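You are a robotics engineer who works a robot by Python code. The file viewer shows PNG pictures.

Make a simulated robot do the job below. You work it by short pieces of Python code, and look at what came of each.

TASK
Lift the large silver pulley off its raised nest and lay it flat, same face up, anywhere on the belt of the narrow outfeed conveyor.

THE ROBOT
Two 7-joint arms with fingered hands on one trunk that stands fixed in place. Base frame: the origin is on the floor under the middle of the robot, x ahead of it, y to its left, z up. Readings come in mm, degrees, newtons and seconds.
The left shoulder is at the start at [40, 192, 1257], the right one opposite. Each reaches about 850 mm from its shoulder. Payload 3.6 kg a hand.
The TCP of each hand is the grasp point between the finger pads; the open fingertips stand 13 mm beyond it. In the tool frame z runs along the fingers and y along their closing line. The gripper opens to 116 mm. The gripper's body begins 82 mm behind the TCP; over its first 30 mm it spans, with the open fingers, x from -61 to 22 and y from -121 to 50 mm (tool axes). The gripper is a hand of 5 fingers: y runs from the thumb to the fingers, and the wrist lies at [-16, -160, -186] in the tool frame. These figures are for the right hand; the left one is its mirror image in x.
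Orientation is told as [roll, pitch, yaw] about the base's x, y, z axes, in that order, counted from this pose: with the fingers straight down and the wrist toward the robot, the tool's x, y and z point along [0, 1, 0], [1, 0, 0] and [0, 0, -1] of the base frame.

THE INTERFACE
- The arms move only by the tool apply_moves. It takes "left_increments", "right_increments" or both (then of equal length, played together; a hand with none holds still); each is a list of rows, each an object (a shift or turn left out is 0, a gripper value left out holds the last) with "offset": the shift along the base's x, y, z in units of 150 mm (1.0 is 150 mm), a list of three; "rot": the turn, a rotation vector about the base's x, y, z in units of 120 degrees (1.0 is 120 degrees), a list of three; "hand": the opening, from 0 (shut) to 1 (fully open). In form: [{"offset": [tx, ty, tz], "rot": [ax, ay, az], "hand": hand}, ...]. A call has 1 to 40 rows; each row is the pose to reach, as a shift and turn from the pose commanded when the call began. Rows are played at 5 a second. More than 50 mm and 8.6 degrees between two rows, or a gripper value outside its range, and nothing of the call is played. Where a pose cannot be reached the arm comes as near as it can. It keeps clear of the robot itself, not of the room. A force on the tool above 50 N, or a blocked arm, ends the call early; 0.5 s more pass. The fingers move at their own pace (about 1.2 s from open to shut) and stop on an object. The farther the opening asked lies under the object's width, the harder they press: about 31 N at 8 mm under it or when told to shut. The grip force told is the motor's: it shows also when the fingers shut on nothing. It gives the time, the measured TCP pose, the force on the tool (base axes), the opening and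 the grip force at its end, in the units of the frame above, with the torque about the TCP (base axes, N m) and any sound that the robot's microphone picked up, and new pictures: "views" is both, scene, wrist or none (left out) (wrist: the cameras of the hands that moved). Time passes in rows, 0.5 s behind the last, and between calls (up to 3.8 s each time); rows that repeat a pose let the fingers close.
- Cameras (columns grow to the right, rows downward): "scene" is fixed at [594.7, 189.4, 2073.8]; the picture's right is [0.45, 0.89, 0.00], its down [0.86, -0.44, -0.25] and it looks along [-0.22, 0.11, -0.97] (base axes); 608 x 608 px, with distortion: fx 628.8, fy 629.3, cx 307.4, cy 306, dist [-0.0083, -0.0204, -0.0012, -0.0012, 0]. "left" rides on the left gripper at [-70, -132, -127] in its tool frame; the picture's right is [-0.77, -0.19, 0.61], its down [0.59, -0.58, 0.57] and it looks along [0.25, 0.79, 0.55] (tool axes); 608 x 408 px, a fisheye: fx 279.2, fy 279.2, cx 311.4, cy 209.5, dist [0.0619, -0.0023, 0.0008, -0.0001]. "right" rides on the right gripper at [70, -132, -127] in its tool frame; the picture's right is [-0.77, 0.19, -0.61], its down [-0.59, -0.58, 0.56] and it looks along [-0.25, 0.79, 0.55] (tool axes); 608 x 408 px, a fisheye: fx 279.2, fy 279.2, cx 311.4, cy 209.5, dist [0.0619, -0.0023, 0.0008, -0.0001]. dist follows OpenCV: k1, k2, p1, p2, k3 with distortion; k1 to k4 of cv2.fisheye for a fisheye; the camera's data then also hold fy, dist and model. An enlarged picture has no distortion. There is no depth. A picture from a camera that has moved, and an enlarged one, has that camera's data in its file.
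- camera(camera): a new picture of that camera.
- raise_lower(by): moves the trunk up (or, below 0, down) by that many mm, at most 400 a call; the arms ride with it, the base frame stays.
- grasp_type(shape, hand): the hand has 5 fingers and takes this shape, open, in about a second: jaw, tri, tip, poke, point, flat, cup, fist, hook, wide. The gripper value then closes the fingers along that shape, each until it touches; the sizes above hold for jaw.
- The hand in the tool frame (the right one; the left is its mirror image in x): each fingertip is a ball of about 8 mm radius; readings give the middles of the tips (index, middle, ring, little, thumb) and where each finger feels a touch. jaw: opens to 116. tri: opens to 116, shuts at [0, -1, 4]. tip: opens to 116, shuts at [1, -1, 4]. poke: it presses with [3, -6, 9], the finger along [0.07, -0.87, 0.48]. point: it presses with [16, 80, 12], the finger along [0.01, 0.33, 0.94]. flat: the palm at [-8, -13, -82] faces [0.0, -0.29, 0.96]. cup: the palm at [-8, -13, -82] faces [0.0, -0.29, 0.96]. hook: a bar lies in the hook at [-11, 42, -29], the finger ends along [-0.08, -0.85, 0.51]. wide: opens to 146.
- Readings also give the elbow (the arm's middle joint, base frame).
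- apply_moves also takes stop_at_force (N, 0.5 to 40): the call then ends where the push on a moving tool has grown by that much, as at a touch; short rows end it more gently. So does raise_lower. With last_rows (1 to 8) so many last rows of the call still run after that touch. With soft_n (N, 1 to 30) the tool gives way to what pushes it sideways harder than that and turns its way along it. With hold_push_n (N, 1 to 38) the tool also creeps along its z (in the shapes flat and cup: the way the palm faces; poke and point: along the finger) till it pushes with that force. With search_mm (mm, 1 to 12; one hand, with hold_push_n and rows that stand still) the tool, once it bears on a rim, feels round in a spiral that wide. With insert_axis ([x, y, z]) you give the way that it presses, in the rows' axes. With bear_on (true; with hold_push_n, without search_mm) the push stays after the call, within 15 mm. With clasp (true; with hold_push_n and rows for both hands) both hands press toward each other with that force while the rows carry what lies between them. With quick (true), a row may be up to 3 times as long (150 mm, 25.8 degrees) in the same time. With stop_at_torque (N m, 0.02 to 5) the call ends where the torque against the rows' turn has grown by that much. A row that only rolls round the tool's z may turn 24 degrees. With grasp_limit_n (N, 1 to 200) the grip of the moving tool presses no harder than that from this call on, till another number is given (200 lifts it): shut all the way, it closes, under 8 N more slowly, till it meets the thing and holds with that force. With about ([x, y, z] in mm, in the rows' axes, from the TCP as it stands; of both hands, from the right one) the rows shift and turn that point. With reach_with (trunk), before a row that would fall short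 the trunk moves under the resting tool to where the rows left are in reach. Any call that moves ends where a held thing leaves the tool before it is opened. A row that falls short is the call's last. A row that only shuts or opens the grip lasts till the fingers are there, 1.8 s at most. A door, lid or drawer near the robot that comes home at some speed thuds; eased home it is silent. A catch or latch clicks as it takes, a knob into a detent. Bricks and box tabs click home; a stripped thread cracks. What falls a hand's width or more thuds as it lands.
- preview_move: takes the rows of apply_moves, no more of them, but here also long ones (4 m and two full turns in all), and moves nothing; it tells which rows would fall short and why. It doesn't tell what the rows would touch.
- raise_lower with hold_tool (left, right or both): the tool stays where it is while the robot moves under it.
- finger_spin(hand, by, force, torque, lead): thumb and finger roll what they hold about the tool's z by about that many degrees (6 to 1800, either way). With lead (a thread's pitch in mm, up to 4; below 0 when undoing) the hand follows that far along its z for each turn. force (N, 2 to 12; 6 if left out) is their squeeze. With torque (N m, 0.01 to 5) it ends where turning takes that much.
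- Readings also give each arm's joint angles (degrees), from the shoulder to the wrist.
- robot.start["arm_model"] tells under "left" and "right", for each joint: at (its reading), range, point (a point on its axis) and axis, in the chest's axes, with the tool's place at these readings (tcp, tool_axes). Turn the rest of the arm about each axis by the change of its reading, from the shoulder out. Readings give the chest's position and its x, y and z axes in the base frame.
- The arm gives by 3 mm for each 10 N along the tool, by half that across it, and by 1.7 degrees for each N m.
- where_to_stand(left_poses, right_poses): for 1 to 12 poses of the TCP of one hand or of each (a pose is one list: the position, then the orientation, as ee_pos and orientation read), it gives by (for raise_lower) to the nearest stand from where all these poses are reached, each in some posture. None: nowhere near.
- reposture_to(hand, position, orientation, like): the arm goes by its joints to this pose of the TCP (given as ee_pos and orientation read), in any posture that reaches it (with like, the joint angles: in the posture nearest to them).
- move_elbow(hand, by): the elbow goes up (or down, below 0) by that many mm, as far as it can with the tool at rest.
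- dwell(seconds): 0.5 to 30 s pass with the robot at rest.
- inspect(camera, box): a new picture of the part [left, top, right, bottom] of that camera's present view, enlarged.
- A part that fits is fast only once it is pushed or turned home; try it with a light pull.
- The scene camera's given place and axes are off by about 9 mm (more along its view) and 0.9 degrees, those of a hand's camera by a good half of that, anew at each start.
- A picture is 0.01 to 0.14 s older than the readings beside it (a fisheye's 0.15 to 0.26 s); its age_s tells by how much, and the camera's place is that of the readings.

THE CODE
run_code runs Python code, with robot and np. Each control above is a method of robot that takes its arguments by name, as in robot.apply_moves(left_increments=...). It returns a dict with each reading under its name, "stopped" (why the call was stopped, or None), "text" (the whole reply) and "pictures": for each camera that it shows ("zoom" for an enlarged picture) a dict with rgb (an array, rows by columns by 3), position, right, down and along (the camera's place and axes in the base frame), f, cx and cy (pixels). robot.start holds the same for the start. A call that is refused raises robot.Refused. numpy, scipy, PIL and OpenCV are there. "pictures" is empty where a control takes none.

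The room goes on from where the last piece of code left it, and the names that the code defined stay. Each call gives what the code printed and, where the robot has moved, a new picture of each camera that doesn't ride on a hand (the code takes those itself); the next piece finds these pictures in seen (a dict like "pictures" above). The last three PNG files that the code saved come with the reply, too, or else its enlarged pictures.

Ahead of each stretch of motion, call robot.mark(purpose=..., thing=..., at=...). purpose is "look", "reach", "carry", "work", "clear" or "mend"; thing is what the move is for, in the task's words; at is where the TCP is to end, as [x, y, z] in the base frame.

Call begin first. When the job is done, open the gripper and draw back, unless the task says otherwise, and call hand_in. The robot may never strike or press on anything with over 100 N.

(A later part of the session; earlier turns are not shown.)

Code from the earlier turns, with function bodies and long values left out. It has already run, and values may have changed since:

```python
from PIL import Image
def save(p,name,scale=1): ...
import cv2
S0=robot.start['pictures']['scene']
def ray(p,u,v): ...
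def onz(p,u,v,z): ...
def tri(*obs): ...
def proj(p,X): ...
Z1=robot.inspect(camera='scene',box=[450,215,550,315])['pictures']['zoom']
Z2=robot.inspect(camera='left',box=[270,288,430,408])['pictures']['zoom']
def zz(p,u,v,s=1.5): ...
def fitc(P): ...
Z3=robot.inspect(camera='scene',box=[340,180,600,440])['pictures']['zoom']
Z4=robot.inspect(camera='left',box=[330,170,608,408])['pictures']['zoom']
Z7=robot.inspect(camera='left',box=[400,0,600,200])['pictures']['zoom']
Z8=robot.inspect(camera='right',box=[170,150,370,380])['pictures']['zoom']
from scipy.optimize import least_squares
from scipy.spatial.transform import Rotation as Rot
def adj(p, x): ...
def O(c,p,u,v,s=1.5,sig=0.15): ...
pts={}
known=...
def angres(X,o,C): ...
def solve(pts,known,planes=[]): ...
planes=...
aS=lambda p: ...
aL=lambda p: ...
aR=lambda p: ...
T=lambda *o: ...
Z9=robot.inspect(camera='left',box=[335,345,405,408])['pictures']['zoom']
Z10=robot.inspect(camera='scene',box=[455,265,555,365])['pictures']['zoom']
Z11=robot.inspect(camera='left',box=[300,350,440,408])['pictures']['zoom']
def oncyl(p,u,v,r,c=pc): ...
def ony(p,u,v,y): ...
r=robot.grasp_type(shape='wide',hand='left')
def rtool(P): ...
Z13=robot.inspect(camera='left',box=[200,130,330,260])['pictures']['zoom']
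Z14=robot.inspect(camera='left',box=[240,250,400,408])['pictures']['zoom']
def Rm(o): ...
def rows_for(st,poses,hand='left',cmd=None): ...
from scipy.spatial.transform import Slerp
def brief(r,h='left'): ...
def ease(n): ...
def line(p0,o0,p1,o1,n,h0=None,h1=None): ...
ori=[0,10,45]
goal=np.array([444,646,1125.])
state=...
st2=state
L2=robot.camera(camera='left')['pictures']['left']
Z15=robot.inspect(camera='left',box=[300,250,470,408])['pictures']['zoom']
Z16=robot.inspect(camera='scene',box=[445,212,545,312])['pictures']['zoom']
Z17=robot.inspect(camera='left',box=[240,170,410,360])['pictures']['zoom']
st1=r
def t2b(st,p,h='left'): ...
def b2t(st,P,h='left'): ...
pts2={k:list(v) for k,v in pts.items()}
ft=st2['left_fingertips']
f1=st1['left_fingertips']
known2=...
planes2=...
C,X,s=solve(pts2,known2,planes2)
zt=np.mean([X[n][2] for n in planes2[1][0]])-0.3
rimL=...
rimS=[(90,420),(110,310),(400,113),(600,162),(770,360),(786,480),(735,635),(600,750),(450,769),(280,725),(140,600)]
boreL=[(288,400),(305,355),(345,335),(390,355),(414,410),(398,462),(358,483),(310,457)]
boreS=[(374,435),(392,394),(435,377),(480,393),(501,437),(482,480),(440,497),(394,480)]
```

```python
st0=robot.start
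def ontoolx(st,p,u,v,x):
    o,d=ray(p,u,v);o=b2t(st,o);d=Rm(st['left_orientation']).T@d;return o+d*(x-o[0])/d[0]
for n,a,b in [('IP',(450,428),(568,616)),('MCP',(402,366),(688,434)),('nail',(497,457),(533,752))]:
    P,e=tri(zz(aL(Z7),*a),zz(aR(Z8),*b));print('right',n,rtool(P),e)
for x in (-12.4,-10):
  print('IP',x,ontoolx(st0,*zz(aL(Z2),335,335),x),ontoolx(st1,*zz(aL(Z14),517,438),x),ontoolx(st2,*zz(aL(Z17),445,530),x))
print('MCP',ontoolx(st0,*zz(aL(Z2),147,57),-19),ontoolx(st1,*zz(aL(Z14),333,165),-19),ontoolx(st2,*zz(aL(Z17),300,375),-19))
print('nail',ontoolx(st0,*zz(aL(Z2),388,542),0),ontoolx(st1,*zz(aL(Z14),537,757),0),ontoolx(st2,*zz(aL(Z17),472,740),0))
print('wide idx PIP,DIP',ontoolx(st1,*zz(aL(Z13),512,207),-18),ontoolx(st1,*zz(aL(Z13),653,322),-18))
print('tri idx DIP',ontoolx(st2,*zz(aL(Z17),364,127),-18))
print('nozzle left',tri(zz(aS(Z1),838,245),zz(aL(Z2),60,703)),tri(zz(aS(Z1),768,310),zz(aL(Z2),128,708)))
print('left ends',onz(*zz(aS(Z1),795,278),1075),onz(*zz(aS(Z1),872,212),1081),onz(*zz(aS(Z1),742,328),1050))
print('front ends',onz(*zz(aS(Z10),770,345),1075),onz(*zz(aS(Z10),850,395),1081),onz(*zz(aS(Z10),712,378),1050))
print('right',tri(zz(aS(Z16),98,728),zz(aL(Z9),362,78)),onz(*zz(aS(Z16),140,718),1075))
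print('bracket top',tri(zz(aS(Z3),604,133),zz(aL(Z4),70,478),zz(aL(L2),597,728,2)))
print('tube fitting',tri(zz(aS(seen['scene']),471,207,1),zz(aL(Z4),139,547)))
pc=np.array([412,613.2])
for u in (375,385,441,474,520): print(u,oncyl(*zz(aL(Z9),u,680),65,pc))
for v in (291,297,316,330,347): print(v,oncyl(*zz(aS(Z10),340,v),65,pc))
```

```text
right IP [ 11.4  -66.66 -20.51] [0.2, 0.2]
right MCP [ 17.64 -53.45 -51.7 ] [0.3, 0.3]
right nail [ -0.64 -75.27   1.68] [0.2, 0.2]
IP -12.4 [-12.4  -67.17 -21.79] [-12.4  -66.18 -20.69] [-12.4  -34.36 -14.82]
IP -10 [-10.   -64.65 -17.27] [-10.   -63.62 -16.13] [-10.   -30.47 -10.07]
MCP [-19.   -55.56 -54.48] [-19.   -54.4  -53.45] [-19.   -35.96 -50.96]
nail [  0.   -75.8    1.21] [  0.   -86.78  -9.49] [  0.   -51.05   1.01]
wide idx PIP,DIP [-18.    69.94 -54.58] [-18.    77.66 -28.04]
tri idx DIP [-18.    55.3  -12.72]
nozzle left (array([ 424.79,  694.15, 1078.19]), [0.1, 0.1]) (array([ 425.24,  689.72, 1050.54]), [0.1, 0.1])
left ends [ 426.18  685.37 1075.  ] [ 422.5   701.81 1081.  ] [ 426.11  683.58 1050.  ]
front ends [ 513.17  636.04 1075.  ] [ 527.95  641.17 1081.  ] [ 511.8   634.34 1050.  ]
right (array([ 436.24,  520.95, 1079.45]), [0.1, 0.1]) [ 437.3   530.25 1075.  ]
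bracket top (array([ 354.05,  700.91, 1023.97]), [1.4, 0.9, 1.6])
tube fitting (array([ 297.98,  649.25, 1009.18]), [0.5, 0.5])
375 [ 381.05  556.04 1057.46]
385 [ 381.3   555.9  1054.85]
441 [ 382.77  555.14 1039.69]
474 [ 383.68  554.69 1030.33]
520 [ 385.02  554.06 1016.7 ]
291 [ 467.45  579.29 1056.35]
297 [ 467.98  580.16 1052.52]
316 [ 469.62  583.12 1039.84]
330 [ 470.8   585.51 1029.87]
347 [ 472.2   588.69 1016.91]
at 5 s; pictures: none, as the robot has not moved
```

```python
ori=[0,6,45];thumb=np.array([0,-40.8,4.2])
bore=np.array([412.0,613.1,1057.3])
goal=bore+[0,0,18]-Rm(ori)@thumb;print(goal)
robot.mark(purpose='reach',thing='large silver pulley',at=goal.tolist())
cmd=([444,646,1125.],[0,10,45])
state=robot.apply_moves(left_increments=rows_for(state,line(cmd[0],cmd[1],goal,ori,5),cmd=cmd),views='none');brief(state)
cmd=(goal.copy(),list(ori));st3=state
print('thumb',t2b(state,state['left_fingertips'][4]))
Z18=robot.inspect(camera='left',box=[230,220,450,408])['pictures']['zoom']; save(Z18,'z18.png',1.5)
Z19=robot.inspect(camera='scene',box=[445,212,545,312])['pictures']['zoom']; save(Z19,'z19.png',1.5)
L3=robot.camera(camera='left')['pictures']['left'];save(L3,'l3.png',2)
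```

```text
[ 441.    642.1  1075.21]
t 6.5 stopped None
  ee_pos [439.8, 641.1, 1076.3]
  orientation [0.2, 5.9, 44.9]
  ft_force [-0.1, -0.3, -0.7]
  ft_torque [0.01, -0.02, 0.02]
  grip_width 65.1
  finger_force 0.1
  fingertips [[-8.8, 41.2, 4.4], [8.7, 40.5, 4.4], [25.9, -26.0, -51.6], [36.9, -28.8, -60.2], [0.0, -40.8, 4.2]]
  joint angles [1.1, 74.5, 23.4, 90.2, 47.7, -77.0, 36.9]
  elbow [61.5, 496.7, 1184.3]
  > left joints allow a turn about the tool's z of: [60.0, -80.0]
thumb [ 410.74  612.16 1076.32]
at 7 s; pictures: scene, z18.png, z19.png, l3.png
```

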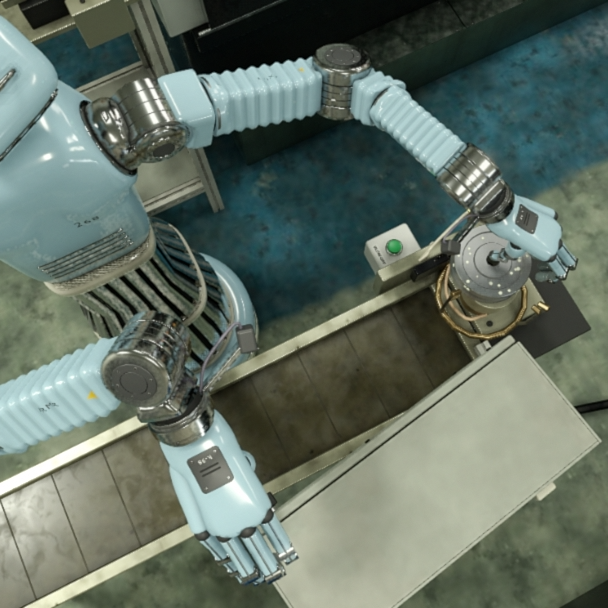

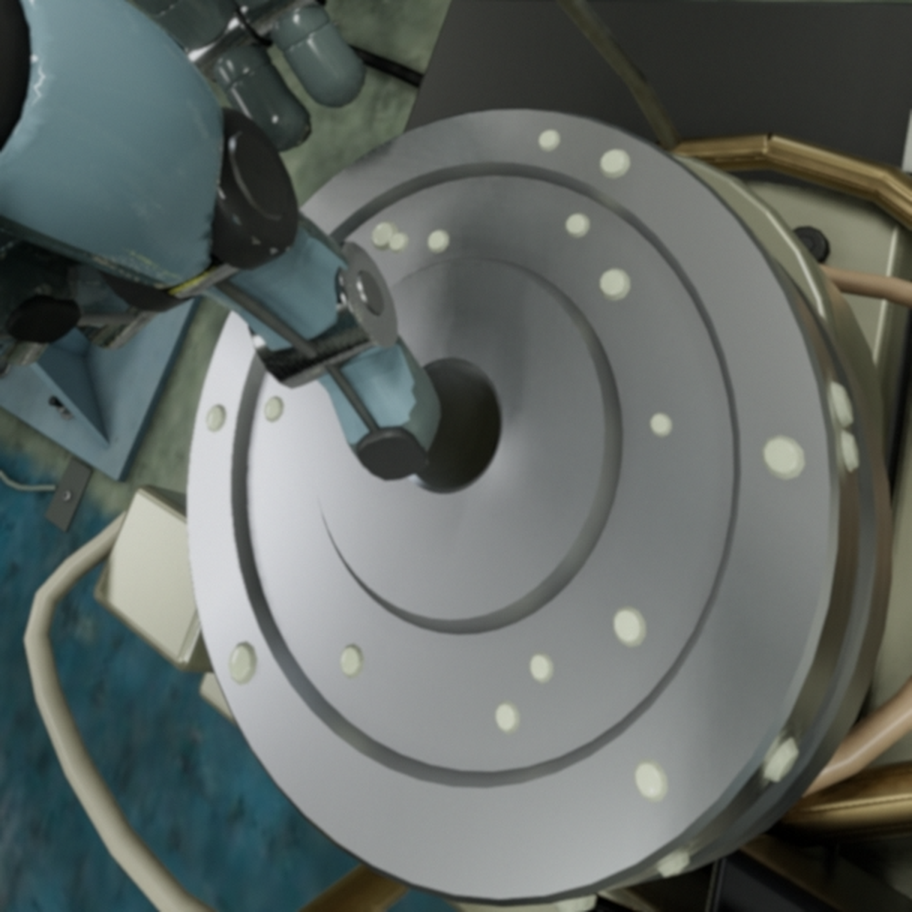

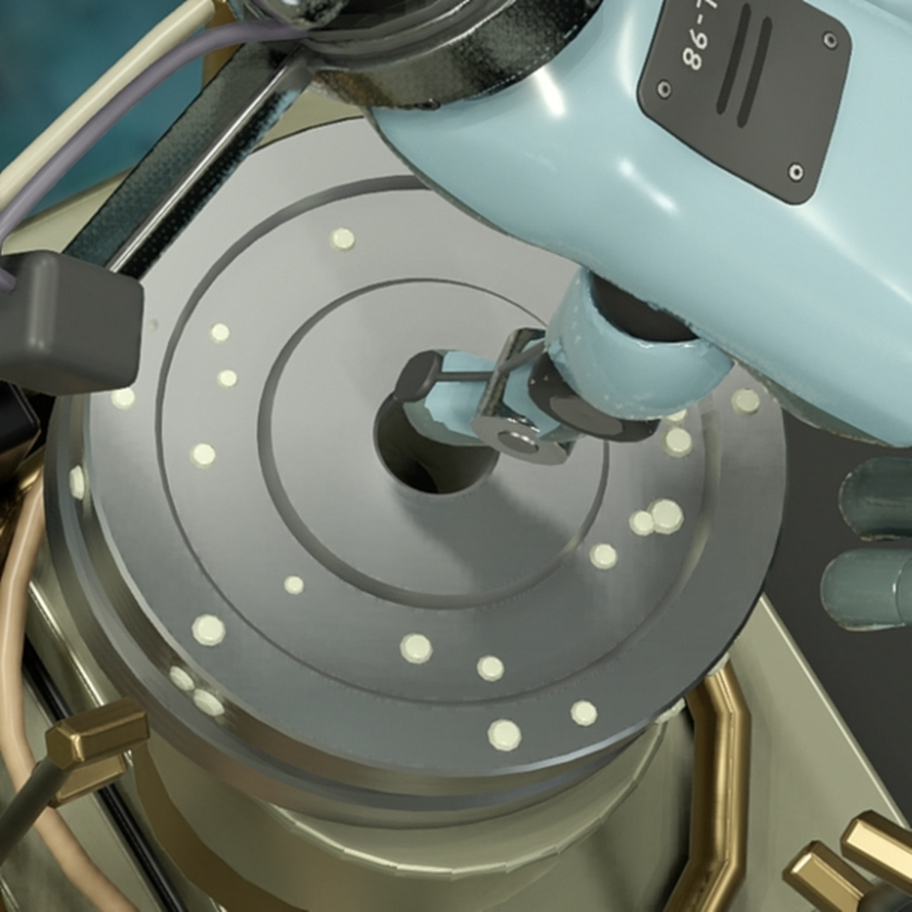

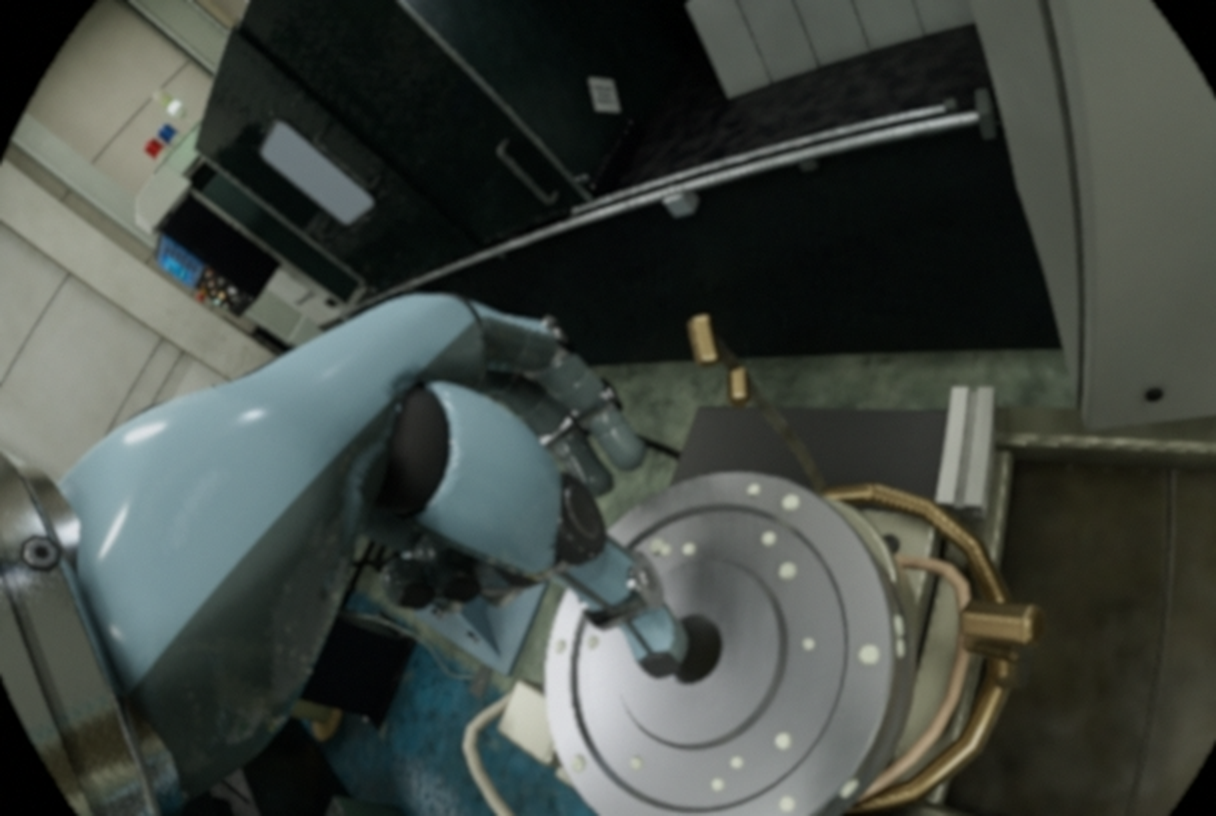

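```python
pts3={k:list(v) for k,v in pts2.items()}
for n,q in dict(d0=(215,418),d1=(274,409),d6=(398,242),d7=(438,241),d8=(242,662),e1=(549,141),e2=(615,163),e3=(577,225),e4=(615,284),e5=(661,425),e6=(784,457),e7=(629,626),e8=(541,668),e9=(507,717),e10=(651,780),e11=(351,660)).items(): pts3[n].append(O('l',Z18,*q,sig=.15))
pts3['C'].append(O('l',L3,1153,395,2,sig=.2))
ft=st3['left_fingertips']
known3=known2+[(t2b(st3,ft[0]),O('s',Z19,862,590,sig=.04)),(t2b(st3,ft[1]),O('s',Z19,879,498,sig=.04))]
C,X,s=solve(pts3,known3,planes2)
print(C,s.cost)
for n in ['d0','d7','e6','e11','b1','b2','rail','A','B','C']: print(n,X[n],[round(float(np.linalg.norm(angres(X[n],o,C))),1) for o in pts3[n]])
print([round(float(np.linalg.norm(angres(P,o,C))),1) for P,o in known3])
zt=np.mean([X[n][2] for n in planes2[1][0]])-0.3
print('top',zt)
rimL3=[(188,480),(215,350),(400,135),(520,109),(660,150),(790,300),(828,500),(790,720),(660,865),(500,897),(340,840),(230,700)]
print('rim',fitc([onz(*zz(aL(Z15),*q),zt) for q in rimL])[:2],fitc([onz(*zz(aL(Z18),*q),zt) for q in rimL3])[:2],fitc([onz(*zz(aS(Z16),*q),zt) for q in rimS])[:2])
print('bore',fitc([onz(*zz(aL(Z15),*q),zt) for q in boreL])[:2],fitc([onz(*zz(aS(Z16),*q),zt) for q in boreS])[:2])
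for n,a,b in [('IP',(518,439),(367,292)),('nail',(419,376),(392,455))]:
    P,e=tri(zz(aS(Z19),*a),zz(aL(Z18),*b));print(n,b2t(st3,P),e)
Pth=t2b(st3,ft[4]);print(Pth)
def overlay(p,name,balls):
    im=cv2.resize(np.asarray(p['rgb']).astype(np.uint8),None,fx=1.5,fy=1.5)
    for P,rad,col in balls:
        uv=proj(p,P)[0];d=(np.array(P)-p['position']);e=np.cross(d,[0,0,1.]);e/=np.linalg.norm(e);g=np.cross(d,e);g/=np.linalg.norm(g)
        c=proj(p,[P+rad*(np.cos(a)*e+np.sin(a)*g) for a in np.linspace(0,2*np.pi,40)])
        cv2.polylines(im,[np.round((c+.5)*1.5-.5).astype(np.int32)],True,col,1)
    Image.fromarray(im).save(name)
B=[(t2b(st3,ft[i]),8,(255,0,0)) for i in (0,1,4)]
overlay(aS(Z19),'o1.png',B);overlay(aL(Z18),'o2.png',B)
```

```text
{'s': array([-1.67, -3.23,  3.92,  0.33, -0.93, -0.31]), 'l': array([-1.26, -4.84,  0.18,  0.2 , -0.28, -0.02]), 'r': array([ 1.15, -1.88, -9.46,  0.05, -0.08, -0.08])} 28.468041836491356
d0 [ 395.47  667.8  1060.36] [0.2, 0.1, 0.9, 0.6]
d7 [ 445.69  628.56 1057.86] [0.2, 1.0, 0.6, 0.6]
e6 [ 425.88  555.25 1060.39] [0.4, 0.6, 0.4, 0.8]
e11 [ 370.21  617.17 1057.73] [0.8, 0.7, 0.6, 0.8]
b1 [554.19 197.7  911.64] [0.3, 0.4]
b2 [459.5  339.69 911.64] [0.1, 0.1]
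rail [376.02 257.94 931.3 ] [0.4, 0.2, 0.1]
A [ 583.2   267.11 1220.93] [0.9, 0.5, 0.5]
B [ 549.99  474.53 1221.29] [0.9, 1.5]
C [549.85 474.64 998.93] [0.9, 1.6, 0.5, 0.5, 1.0]
[1.2, 2.5, 0.5, 1.1, 1.2, 0.3, 0.6, 0.9, 1.9]
top 1060.0451228339775
rim (array([412.22, 612.04]), np.float64(64.29150006147982)) (array([412.65, 612.12]), np.float64(64.42933922557106)) (array([412.66, 612.05]), np.float64(64.70194434452034))
bore (array([412.48, 611.58]), np.float64(11.62083563412541)) (array([412.44, 612.15]), np.float64(11.786029688578244))
IP [-12.9  -34.66 -18.49] [0.1, 0.1]
nail [  0.25 -49.82   0.09] [0.1, 0.1]
[ 410.74  612.16 1076.32]
at 7 s; pictures: o1.png, o2.png
```

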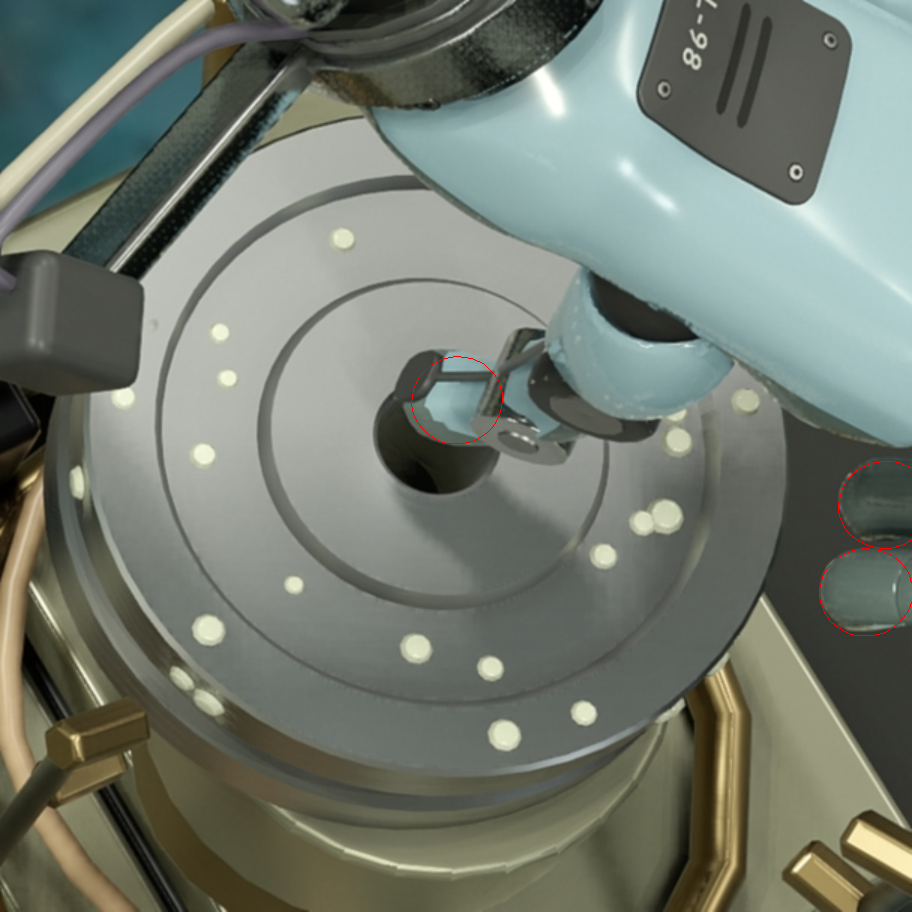

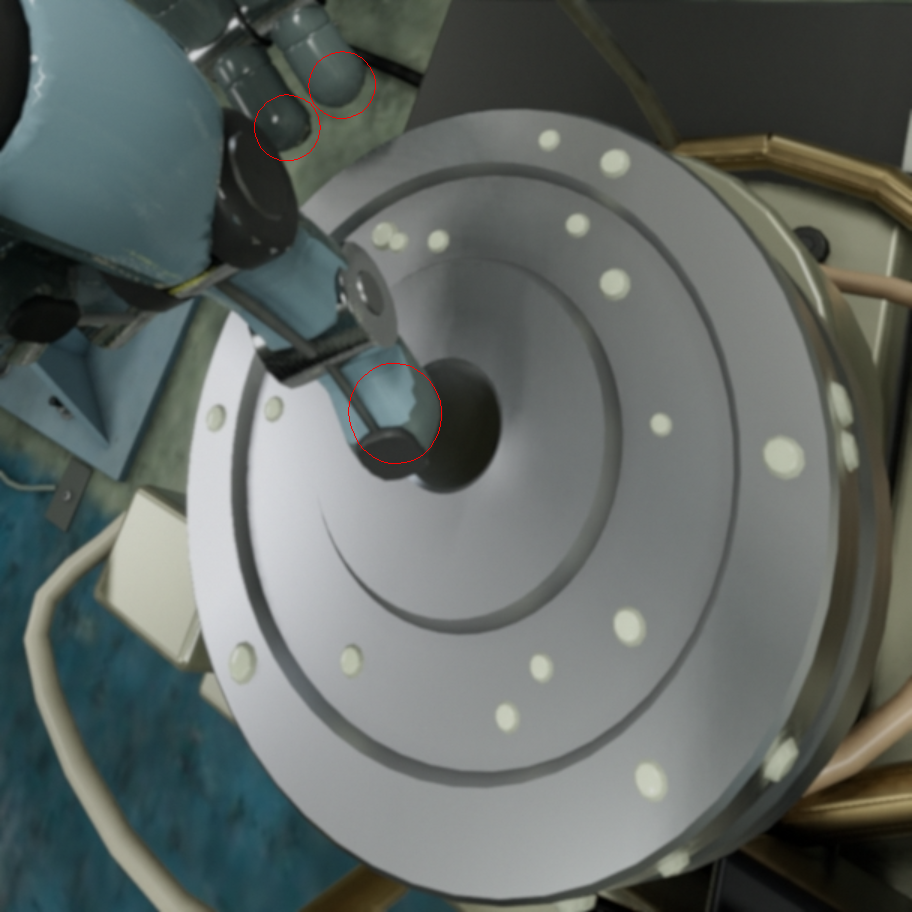

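```python
off=Rm(ori)@thumb
way=[(412.6,613.0,1069),(413.1,612.9,1061),(412.6,612.4,1054),(411.8,611.6,1047)]
poses=[(np.array(w)-off,ori) for w in way]
robot.mark(purpose='reach',thing='large silver pulley',at=poses[-1][0].tolist())
state=robot.apply_moves(left_increments=rows_for(state,poses,cmd=cmd),stop_at_force=8,views='none');brief(state)
st4=state
print('thumb',t2b(state,state['left_fingertips'][4]))
Z20=robot.inspect(camera='left',box=[230,190,450,408])['pictures']['zoom']; save(Z20,'z20.png',1.5)
Z21=robot.inspect(camera='scene',box=[445,212,545,312])['pictures']['zoom']; save(Z21,'z21.png',1.5)
```

```text
t 8.2 stopped stopped in row 4 (left hand): the force on the tool changed by as much as was asked; the commanded pose now lies on the row's line, as far along as the tool got
  ee_pos [441.9, 641.0, 1059.8]
  orientation [0.2, 6.2, 44.9]
  ft_force [0.3, 0.1, 0.9]
  ft_torque [-0.09, 0.04, 0.03]
  grip_width 64.4
  finger_force 0.1
  fingertips [[-8.8, 41.2, 4.4], [8.7, 40.5, 4.4], [25.9, -26.0, -51.6], [36.9, -28.8, -60.2], [0.0, -40.8, 4.2]]
  joint angles [1.2, 73.0, 21.9, 89.6, 46.4, -75.5, 37.0]
  elbow [61.4, 492.3, 1174.9]
  > left_touch: [-, -, -, -, [-4.7, -50.4, 10.0]]
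  > left joints allow a turn about the tool's z of: [60.0, -80.0]
  > stopped in row 4 (left hand): the force on the tool changed by as much as was asked; the commanded pose now lies on the row's line, as far along as the tool got
thumb [ 412.84  612.06 1060.03]
at 8 s; pictures: scene, z20.png, z21.png
```

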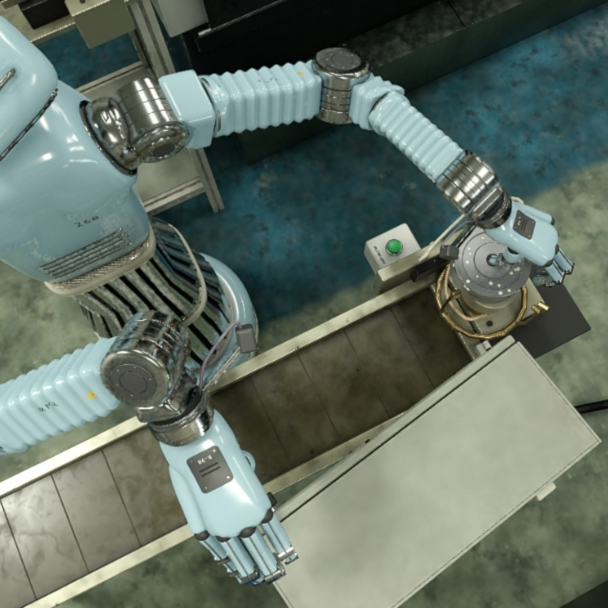

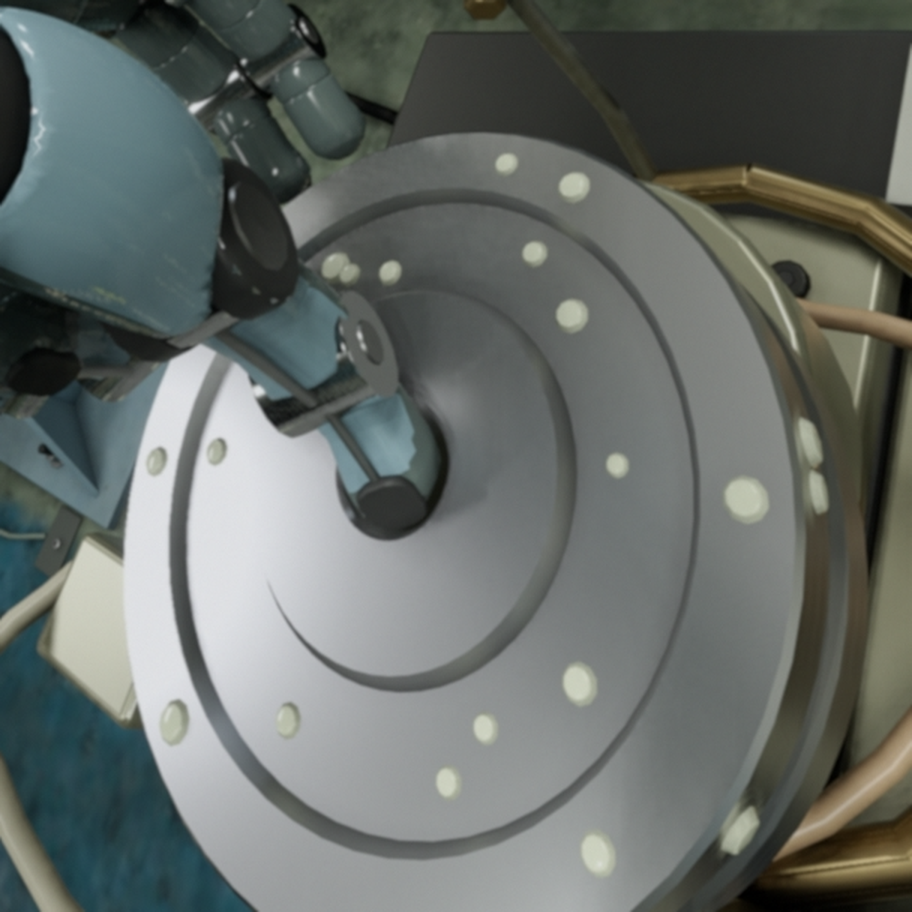

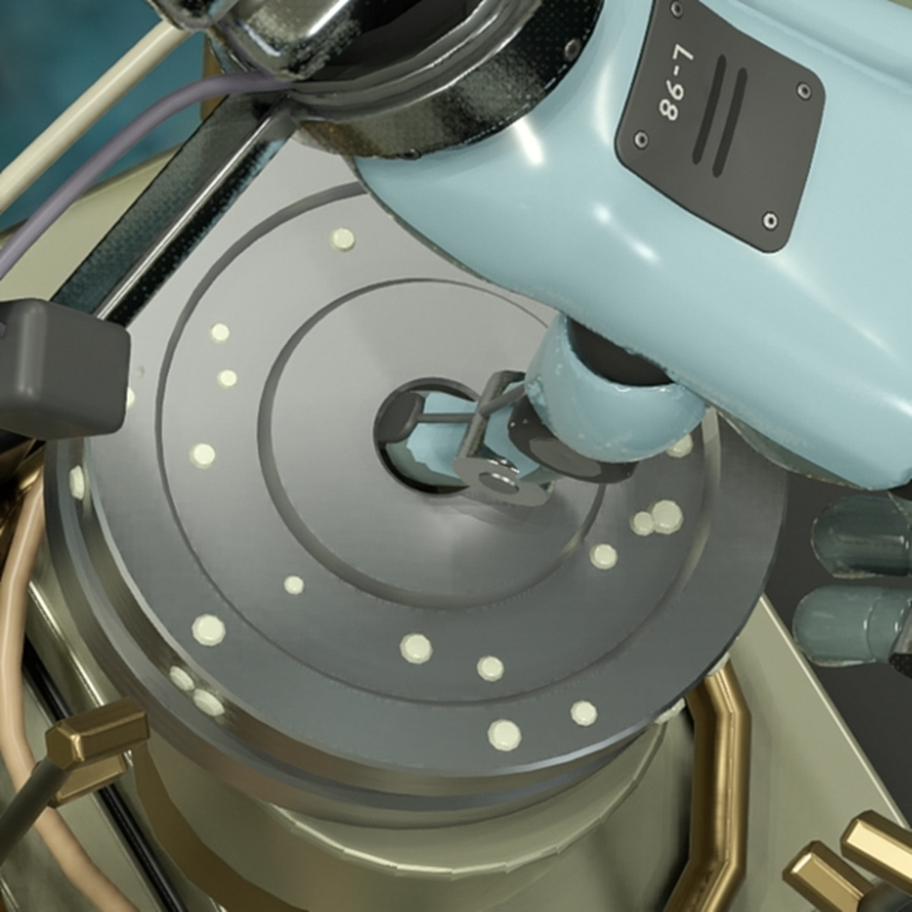

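```python
pts4={k:list(v) for k,v in pts3.items()}
for n,q in dict(d0=(156,461),d1=(217,451),d7=(390,272),d8=(174,721),e1=(506,164),e2=(574,187),e3=(535,254),e4=(572,315),e5=(618,465),e6=(746,499),e7=(579,684),e8=(485,728),e9=(448,782),e10=(598,854),e11=(288,720)).items(): pts4[n].append(O('l',Z20,*q,sig=.15))
ft=st4['left_fingertips']
known4=known3+[(t2b(st4,ft[0]),O('s',Z21,834,627,sig=.04)),(t2b(st4,ft[1]),O('s',Z21,852,536,sig=.04)),(t2b(st4,ft[0]),O('l',Z20,334,127,sig=.15))]
views=[Z2['position'],Z15['position'],Z18['position'],Z20['position']]
def solve2(pts,known,planes):
    names=list(pts);X0=np.array([X[n] for n in names])
    def cam(o,Cc,V):
        x=Cc[o[0]].copy()
        if o[0]=='l':
            i=int(np.argmin([np.linalg.norm(o[1]['position']-v) for v in views]));x=x+V[i]
        return {o[0]:x}
    def f(x):
        Cc={'s':x[:6],'l':x[6:12],'r':x[12:18]};V=x[18:42].reshape(4,6);Xs=x[42:].reshape(-1,3)
        r=[Cc['s']/np.array([4,4,8,.55,.55,.55]),Cc['l']/np.array([3,3,3,.3,.3,.3]),Cc['r']/np.array([3,3,3,.3,.3,.3]),(V/np.array([.4,.4,.4,.12,.12,.12])).ravel()]
        for n,P in zip(names,Xs):
            for o in pts[n]: r.append(angres(P,o,cam(o,Cc,V)))
        for P,o in known: r.append(angres(P,o,Cc))
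        for pl,sg in planes:
            z=np.array([Xs[names.index(n),2] for n in pl]);r.append((z-z.mean())/sg)
        return np.concatenate(r)
    s=least_squares(f,np.r_[C['s'],C['l'],C['r'],np.zeros(24),X0.ravel()],loss='soft_l1',max_nfev=12)
    return {'s':s.x[:6],'l':s.x[6:12],'r':s.x[12:18]},dict(zip(names,s.x[42:].reshape(-1,3))),s
C,X,s=solve2(pts4,known4,planes2)
print(C,s.cost,s.x[18:42].reshape(4,6))
zt=np.mean([X[n][2] for n in planes2[1][0]])-0.3
print('top',zt,'belt',X['b2'],X['rail'])
print([round(float(np.linalg.norm(angres(P,o,C))),1) for P,o in known4])
print('bore',fitc([onz(*zz(aS(Z16),*q),zt) for q in boreS])[:2],'rim',fitc([onz(*zz(aS(Z16),*q),zt) for q in rimS])[:2])
print('touch',t2b(st4,[-4.7,-50.4,10.0]),'thumb',t2b(st4,ft[4]))
Z22=robot.inspect(camera='left',box=[300,280,370,350])['pictures']['zoom']; save(Z22,'z22.png',1.5)
```

```text
{'s': array([-1.64, -1.75, -1.34,  0.4 , -0.98, -0.22]), 'l': array([-1.89, -5.4 ,  1.69, -0.08, -0.02,  0.13]), 'r': array([ 1.29, -1.21, -8.48, -0.04, -0.08, -0.18])} 19.26785701284096 [[ 0.02  0.02 -0.   -0.03  0.04  0.01]
 [-0.18 -0.13  0.13  0.08 -0.07  0.01]
 [ 0.2   0.25 -0.07 -0.06  0.11  0.  ]
 [ 0.21 -0.37  0.01  0.05  0.03 -0.08]]
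top 1056.3052207823719 belt [459.1  339.3  906.34] [374.65 257.16 924.66]
[0.5, 1.4, 0.5, 1.0, 1.2, 0.9, 1.7, 0.5, 0.9, 0.4, 0.9, 1.2]
bore (array([412.31, 614.18]), np.float64(11.885883864677778)) rim (array([412.53, 614.08]), np.float64(65.24728575534618))
touch [ 408.94  601.56 1055.29] thumb [ 412.84  612.06 1060.03]
at 8 s; pictures: z22.png
```

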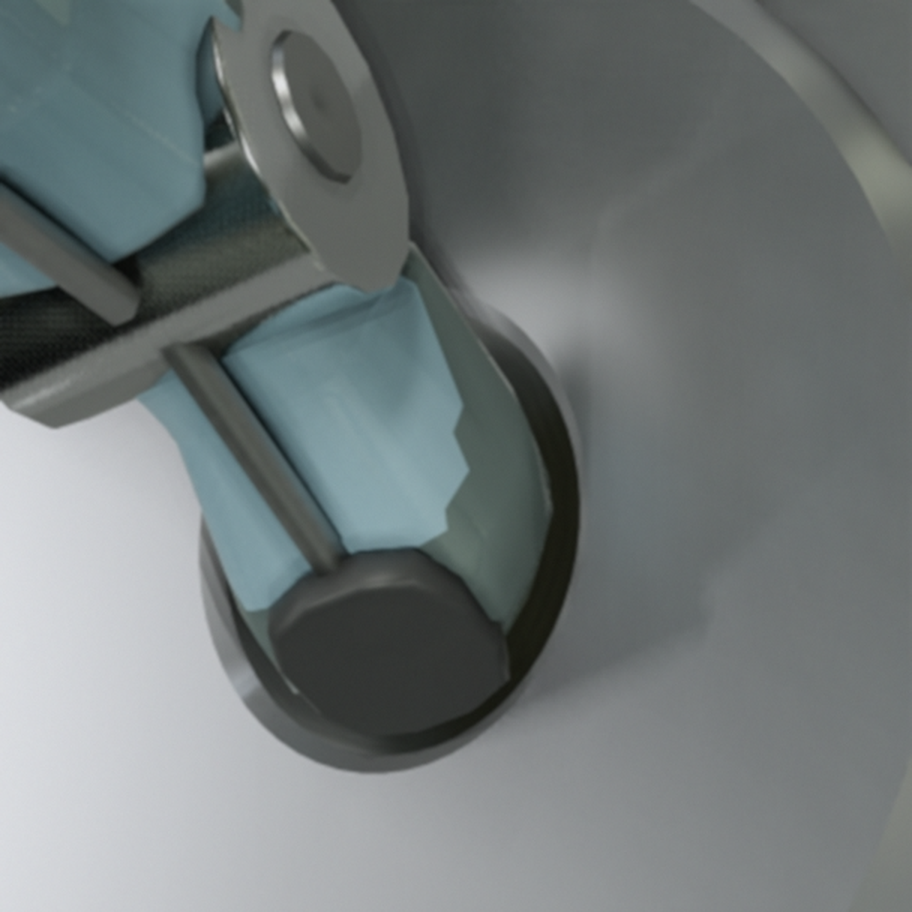

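```python
p0=np.array(st4['left_ee_pos']);o0=st4['left_orientation'];th0=t2b(st4,thumb)
seq=[((-0.1,1.5,0.6),2.0),((-0.1,2.1,-1),-2.0),((-0.1,2.1,-5),-3.5),((-0.1,2.1,-10),-3.5),((-0.2,2.0,-16),-3.5)]
poses=[(th0+np.array(d)-Rm([0.2,pt,44.9])@thumb,[0.2,pt,44.9]) for d,pt in seq]
robot.mark(purpose='reach',thing='large silver pulley',at=poses[-1][0].tolist())
state=robot.apply_moves(left_increments=rows_for(st4,poses),stop_at_force=8,views='none');brief(state)
st5=state
print('thumb',t2b(state,state['left_fingertips'][4]),'index',t2b(state,state['left_fingertips'][0]))
Z23=robot.inspect(camera='left',box=[230,190,450,408])['pictures']['zoom']; save(Z23,'z23.png',1.5)
Z24=robot.inspect(camera='scene',box=[445,212,545,312])['pictures']['zoom']; save(Z24,'z24.png',1.5)
```

```text
t 9.6 stopped stopped in row 4 (left hand): the force on the tool changed by as much as was asked; the commanded pose now lies on the row's line, as far along as the tool got
  ee_pos [441.9, 642.3, 1065.5]
  orientation [0.0, -3.2, 44.8]
  ft_force [0.4, 0.3, 0.4]
  ft_torque [0.01, -0.04, -0.01]
  grip_width 65.2
  finger_force 0.0
  fingertips [[-8.8, 41.2, 4.4], [8.7, 40.5, 4.4], [25.9, -26.0, -51.6], [36.9, -28.8, -60.2], [0.0, -40.8, 4.2]]
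  joint angles [-5.6, 68.9, 26.6, 98.0, 37.4, -69.7, 41.7]
  elbow [38.5, 489.2, 1154.2]
  > left_touch: [-, -, -, -, [7.0, -49.6, 8.5]]
  > left joints allow a turn about the tool's z of: [70.0, -90.0]
  > stopped in row 4 (left hand): the force on the tool changed by as much as was asked; the commanded pose now lies on the row's line, as far along as the tool got
thumb [ 413.16  613.76 1059.03] index [ 477.46  665.21 1063.41]
at 10 s; pictures: scene, z23.png, z24.png
```

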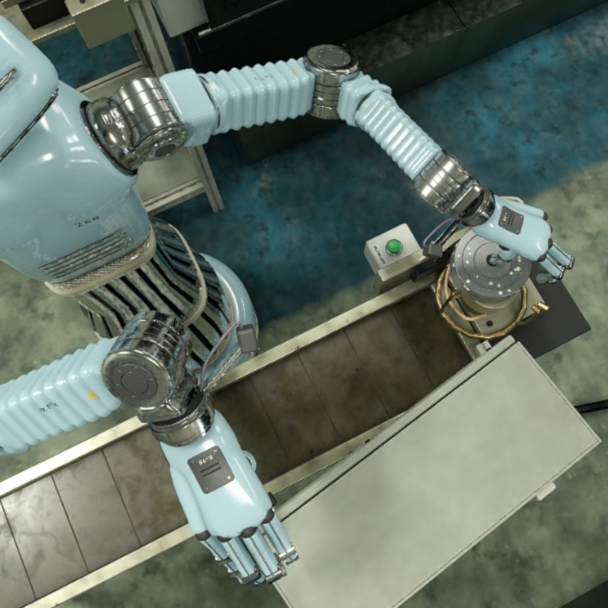

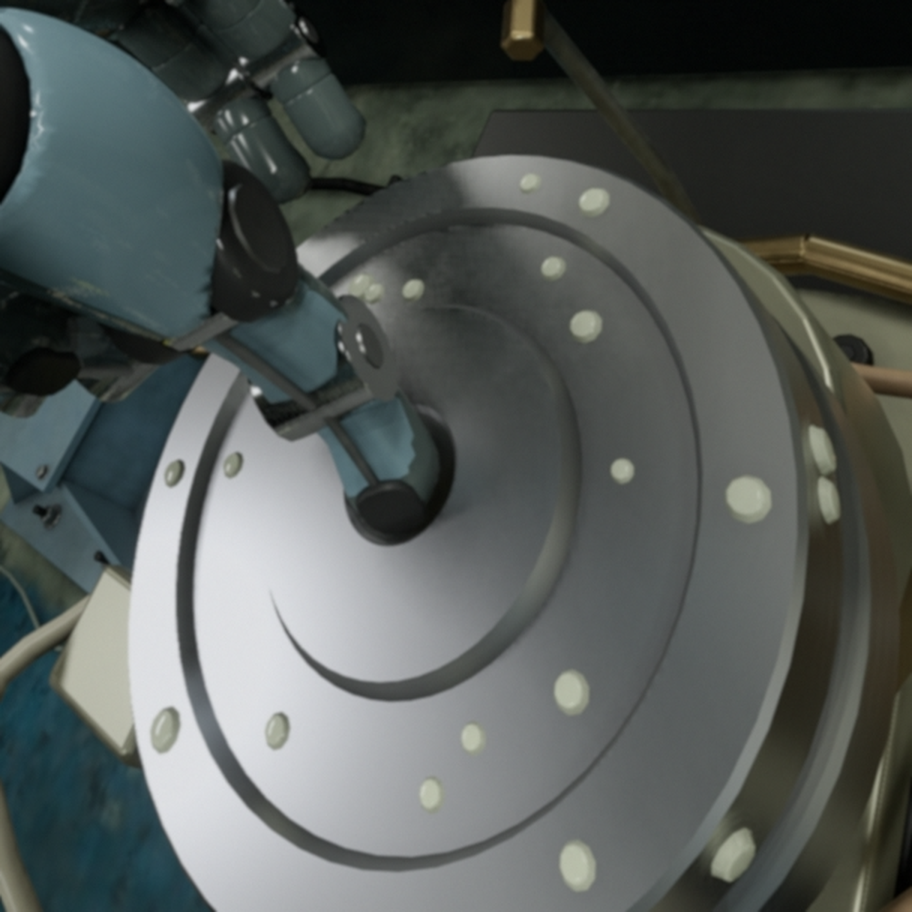

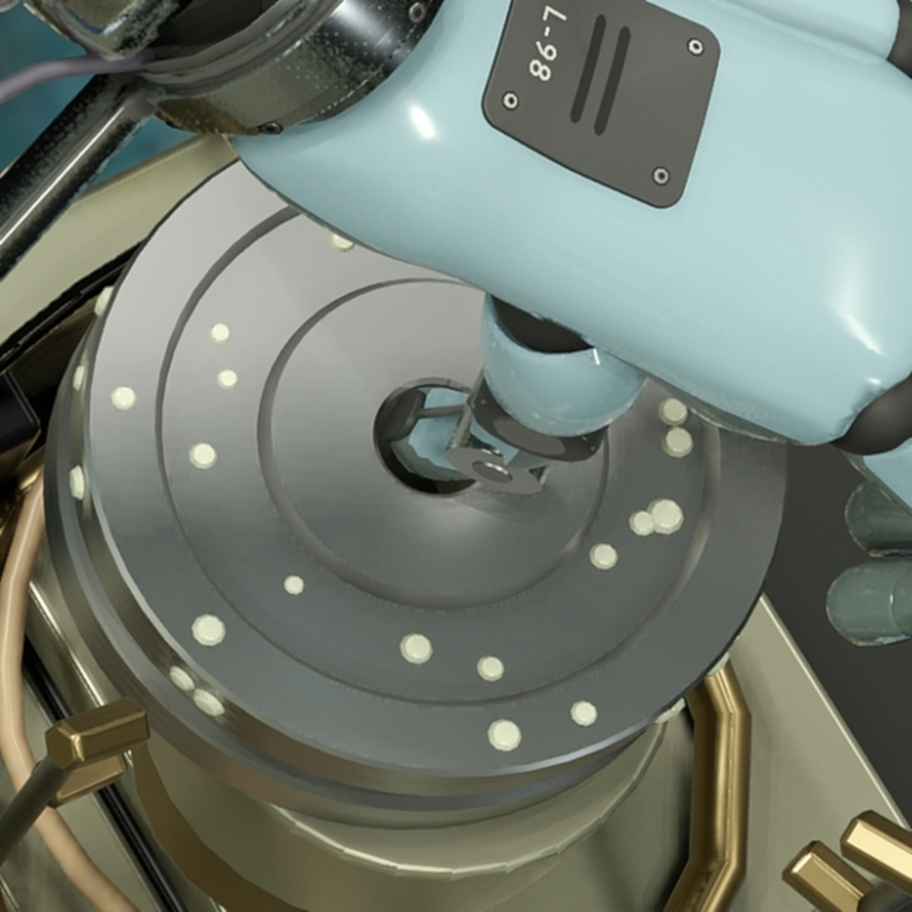

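```python
pc=np.array([412.4,613.6]);ztop=1055.5
oriA=[3,4,20];RA=Rm(oriA)
def tcpA(clear,depth):
    # pulley centre relative to the mean index/middle tip (wide open)
    tip=RA@np.array([0.5,80.5,-5.0]);d=np.array([np.cos(np.radians(20)),np.sin(np.radians(20))])
    xy=pc+d*(72.6+clear)-tip[:2]
    return np.r_[xy,ztop-depth-tip[2]]
print(tcpA(4,-40),tcpA(4,10),tcpA(0.5,10))
for q in [(500,328),(430,420),(880,158),(1216,12)]: print('floor',onz(*zz(aS(S0),*q,2),0))
for q in [(385,70),(400,145),(868,75),(265,65),(345,72)]: print(q,[onz(*zz(aS(S0),*q,2),z) for z in (700,900,1100)])
pre=tcpA(4,-40)
p0=np.array(st5['left_ee_pos']);o0=st5['left_orientation']
poses=[]
n=7
sl=Slerp([0,1],Rot.from_euler('xyz',[o0,oriA],degrees=True))
for i in range(1,n+1):
    t=i/n;u=np.clip((t-0.15)/0.85,0,1);u=u*u*(3-2*u);w=min(1,t/0.6);w=w*w*(3-2*w)
    poses.append((np.r_[p0[:2]+(pre[:2]-p0[:2])*u,p0[2]+(pre[2]-p0[2])*w],sl(u).as_euler('xyz',degrees=True),0.56+0.44*u))
for p in poses:print(p)
print(robot.preview_move(left_increments=rows_for(st5,poses))['text'])
```

```text
[ 408.67  611.99 1096.11] [ 408.67  611.99 1046.11] [ 405.38  610.79 1046.11]
floor [-489.55  456.43    0.  ]
floor [-382.53  268.23    0.  ]
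floor [-484.99 1246.5     0.  ]
floor [-474.58 1997.9     0.  ]
(385, 70) [array([-522.12,  388.99,  700.  ]), array([-360.02,  359.84,  900.  ]), array([-197.92,  330.7 , 1100.  ])]
(400, 145) [array([-411.75,  361.26,  700.  ]), array([-265.69,  336.14,  900.  ]), array([-119.64,  311.03, 1100.  ])]
(868, 75) [array([-234.06,  936.29,  700.  ]), array([-113.84,  827.57,  900.  ]), array([   6.38,  718.85, 1100.  ])]
(265, 65) [array([-600.28,  253.92,  700.  ]), array([-426.82,  244.42,  900.  ]), array([-253.35,  234.91, 1100.  ])]
(345, 72) [array([-542.97,  341.89,  700.  ]), array([-377.84,  319.59,  900.  ]), array([-212.71,  297.3 , 1100.  ])]
(array([ 441.9 ,  642.3 , 1069.88]), array([-0. , -3.2, 44.8]), np.float64(0.56))
(array([ 439.63,  640.23, 1079.71]), array([ 0.3 , -2.76, 43.09]), np.float64(0.5900683555676349))
(array([ 433.53,  634.67, 1090.04]), array([ 1.05, -1.52, 38.52]), np.float64(0.6708013902545695))
(array([ 425.5 ,  627.34, 1095.91]), array([ 1.87,  0.19, 32.51]), np.float64(0.7772269560320422))
(array([ 417.41,  619.96, 1096.11]), array([ 2.52,  1.99, 26.49]), np.float64(0.8842791689092839))
(array([ 411.17,  614.27, 1096.11]), array([ 2.89,  3.42, 21.86]), np.float64(0.9668921448955261))
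(array([ 408.67,  611.99, 1096.11]), array([ 3.,  4., 20.]), np.float64(1.0))
every row is in reach
left fingertips at the last pose, as now bent (base frame): [[449.0, 618.0, 1090.0], [442.0, 635.0, 1090.0], [378.0, 627.0, 1150.0], [372.0, 636.0, 1160.0], [369.0, 599.0, 1094.0]]
at 10 s; pictures: scene
```

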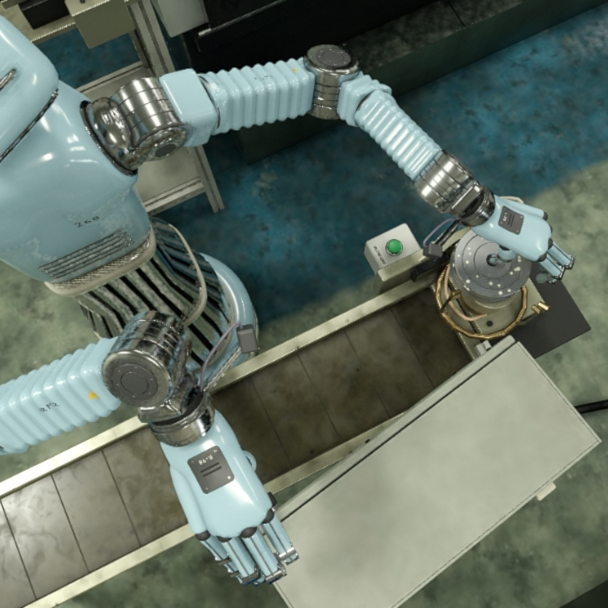

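```python
dx=-2*RA[:,0]*[1,1,0]
poses=[(p[0]+dx*(p[2]-0.56)/0.44,p[1],min(1.0,p[2])) for p in poses]
robot.mark(purpose='mend',thing='large silver pulley',at=poses[-1][0].tolist())
state=robot.apply_moves(left_increments=rows_for(st5,poses),views='none')
state=robot.grasp_type(shape='wide',hand='left');brief(state)
st6=state
Z25=robot.inspect(camera='left',box=[230,150,480,408])['pictures']['zoom']; save(Z25,'z25.png',1.5)
Z26=robot.inspect(camera='scene',box=[430,190,580,340])['pictures']['zoom']; save(Z26,'z26.png',1.5)
ft=st6['left_fingertips']
print([t2b(st6,f) for f in ft])
```

```text
t 12.5 stopped None
  ee_pos [408.1, 611.1, 1096.3]
  orientation [2.9, 3.3, 20.1]
  ft_force [0.3, -0.6, 0.1]
  ft_torque [-0.01, -0.04, 0.04]
  grip_width 142.3
  finger_force 0.1
  fingertips [[-9.1, 80.1, -5.0], [9.0, 81.3, -5.2], [28.5, 75.3, -6.1], [45.2, 65.9, -20.1], [0.2, -80.0, -2.8]]
  joint angles [-14.3, 72.4, 40.3, 96.8, 64.9, -70.3, 9.3]
  elbow [9.5, 494.3, 1181.6]
[array([ 486.65,  629.9 , 1096.21]), array([ 481.63,  647.3 , 1097.26]), array([ 469.43,  663.52, 1099.49]), array([ 455.93,  675.59, 1114.83]), array([ 333.23,  583.76, 1103.71])]
at 12 s; pictures: scene, z25.png, z26.png
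```

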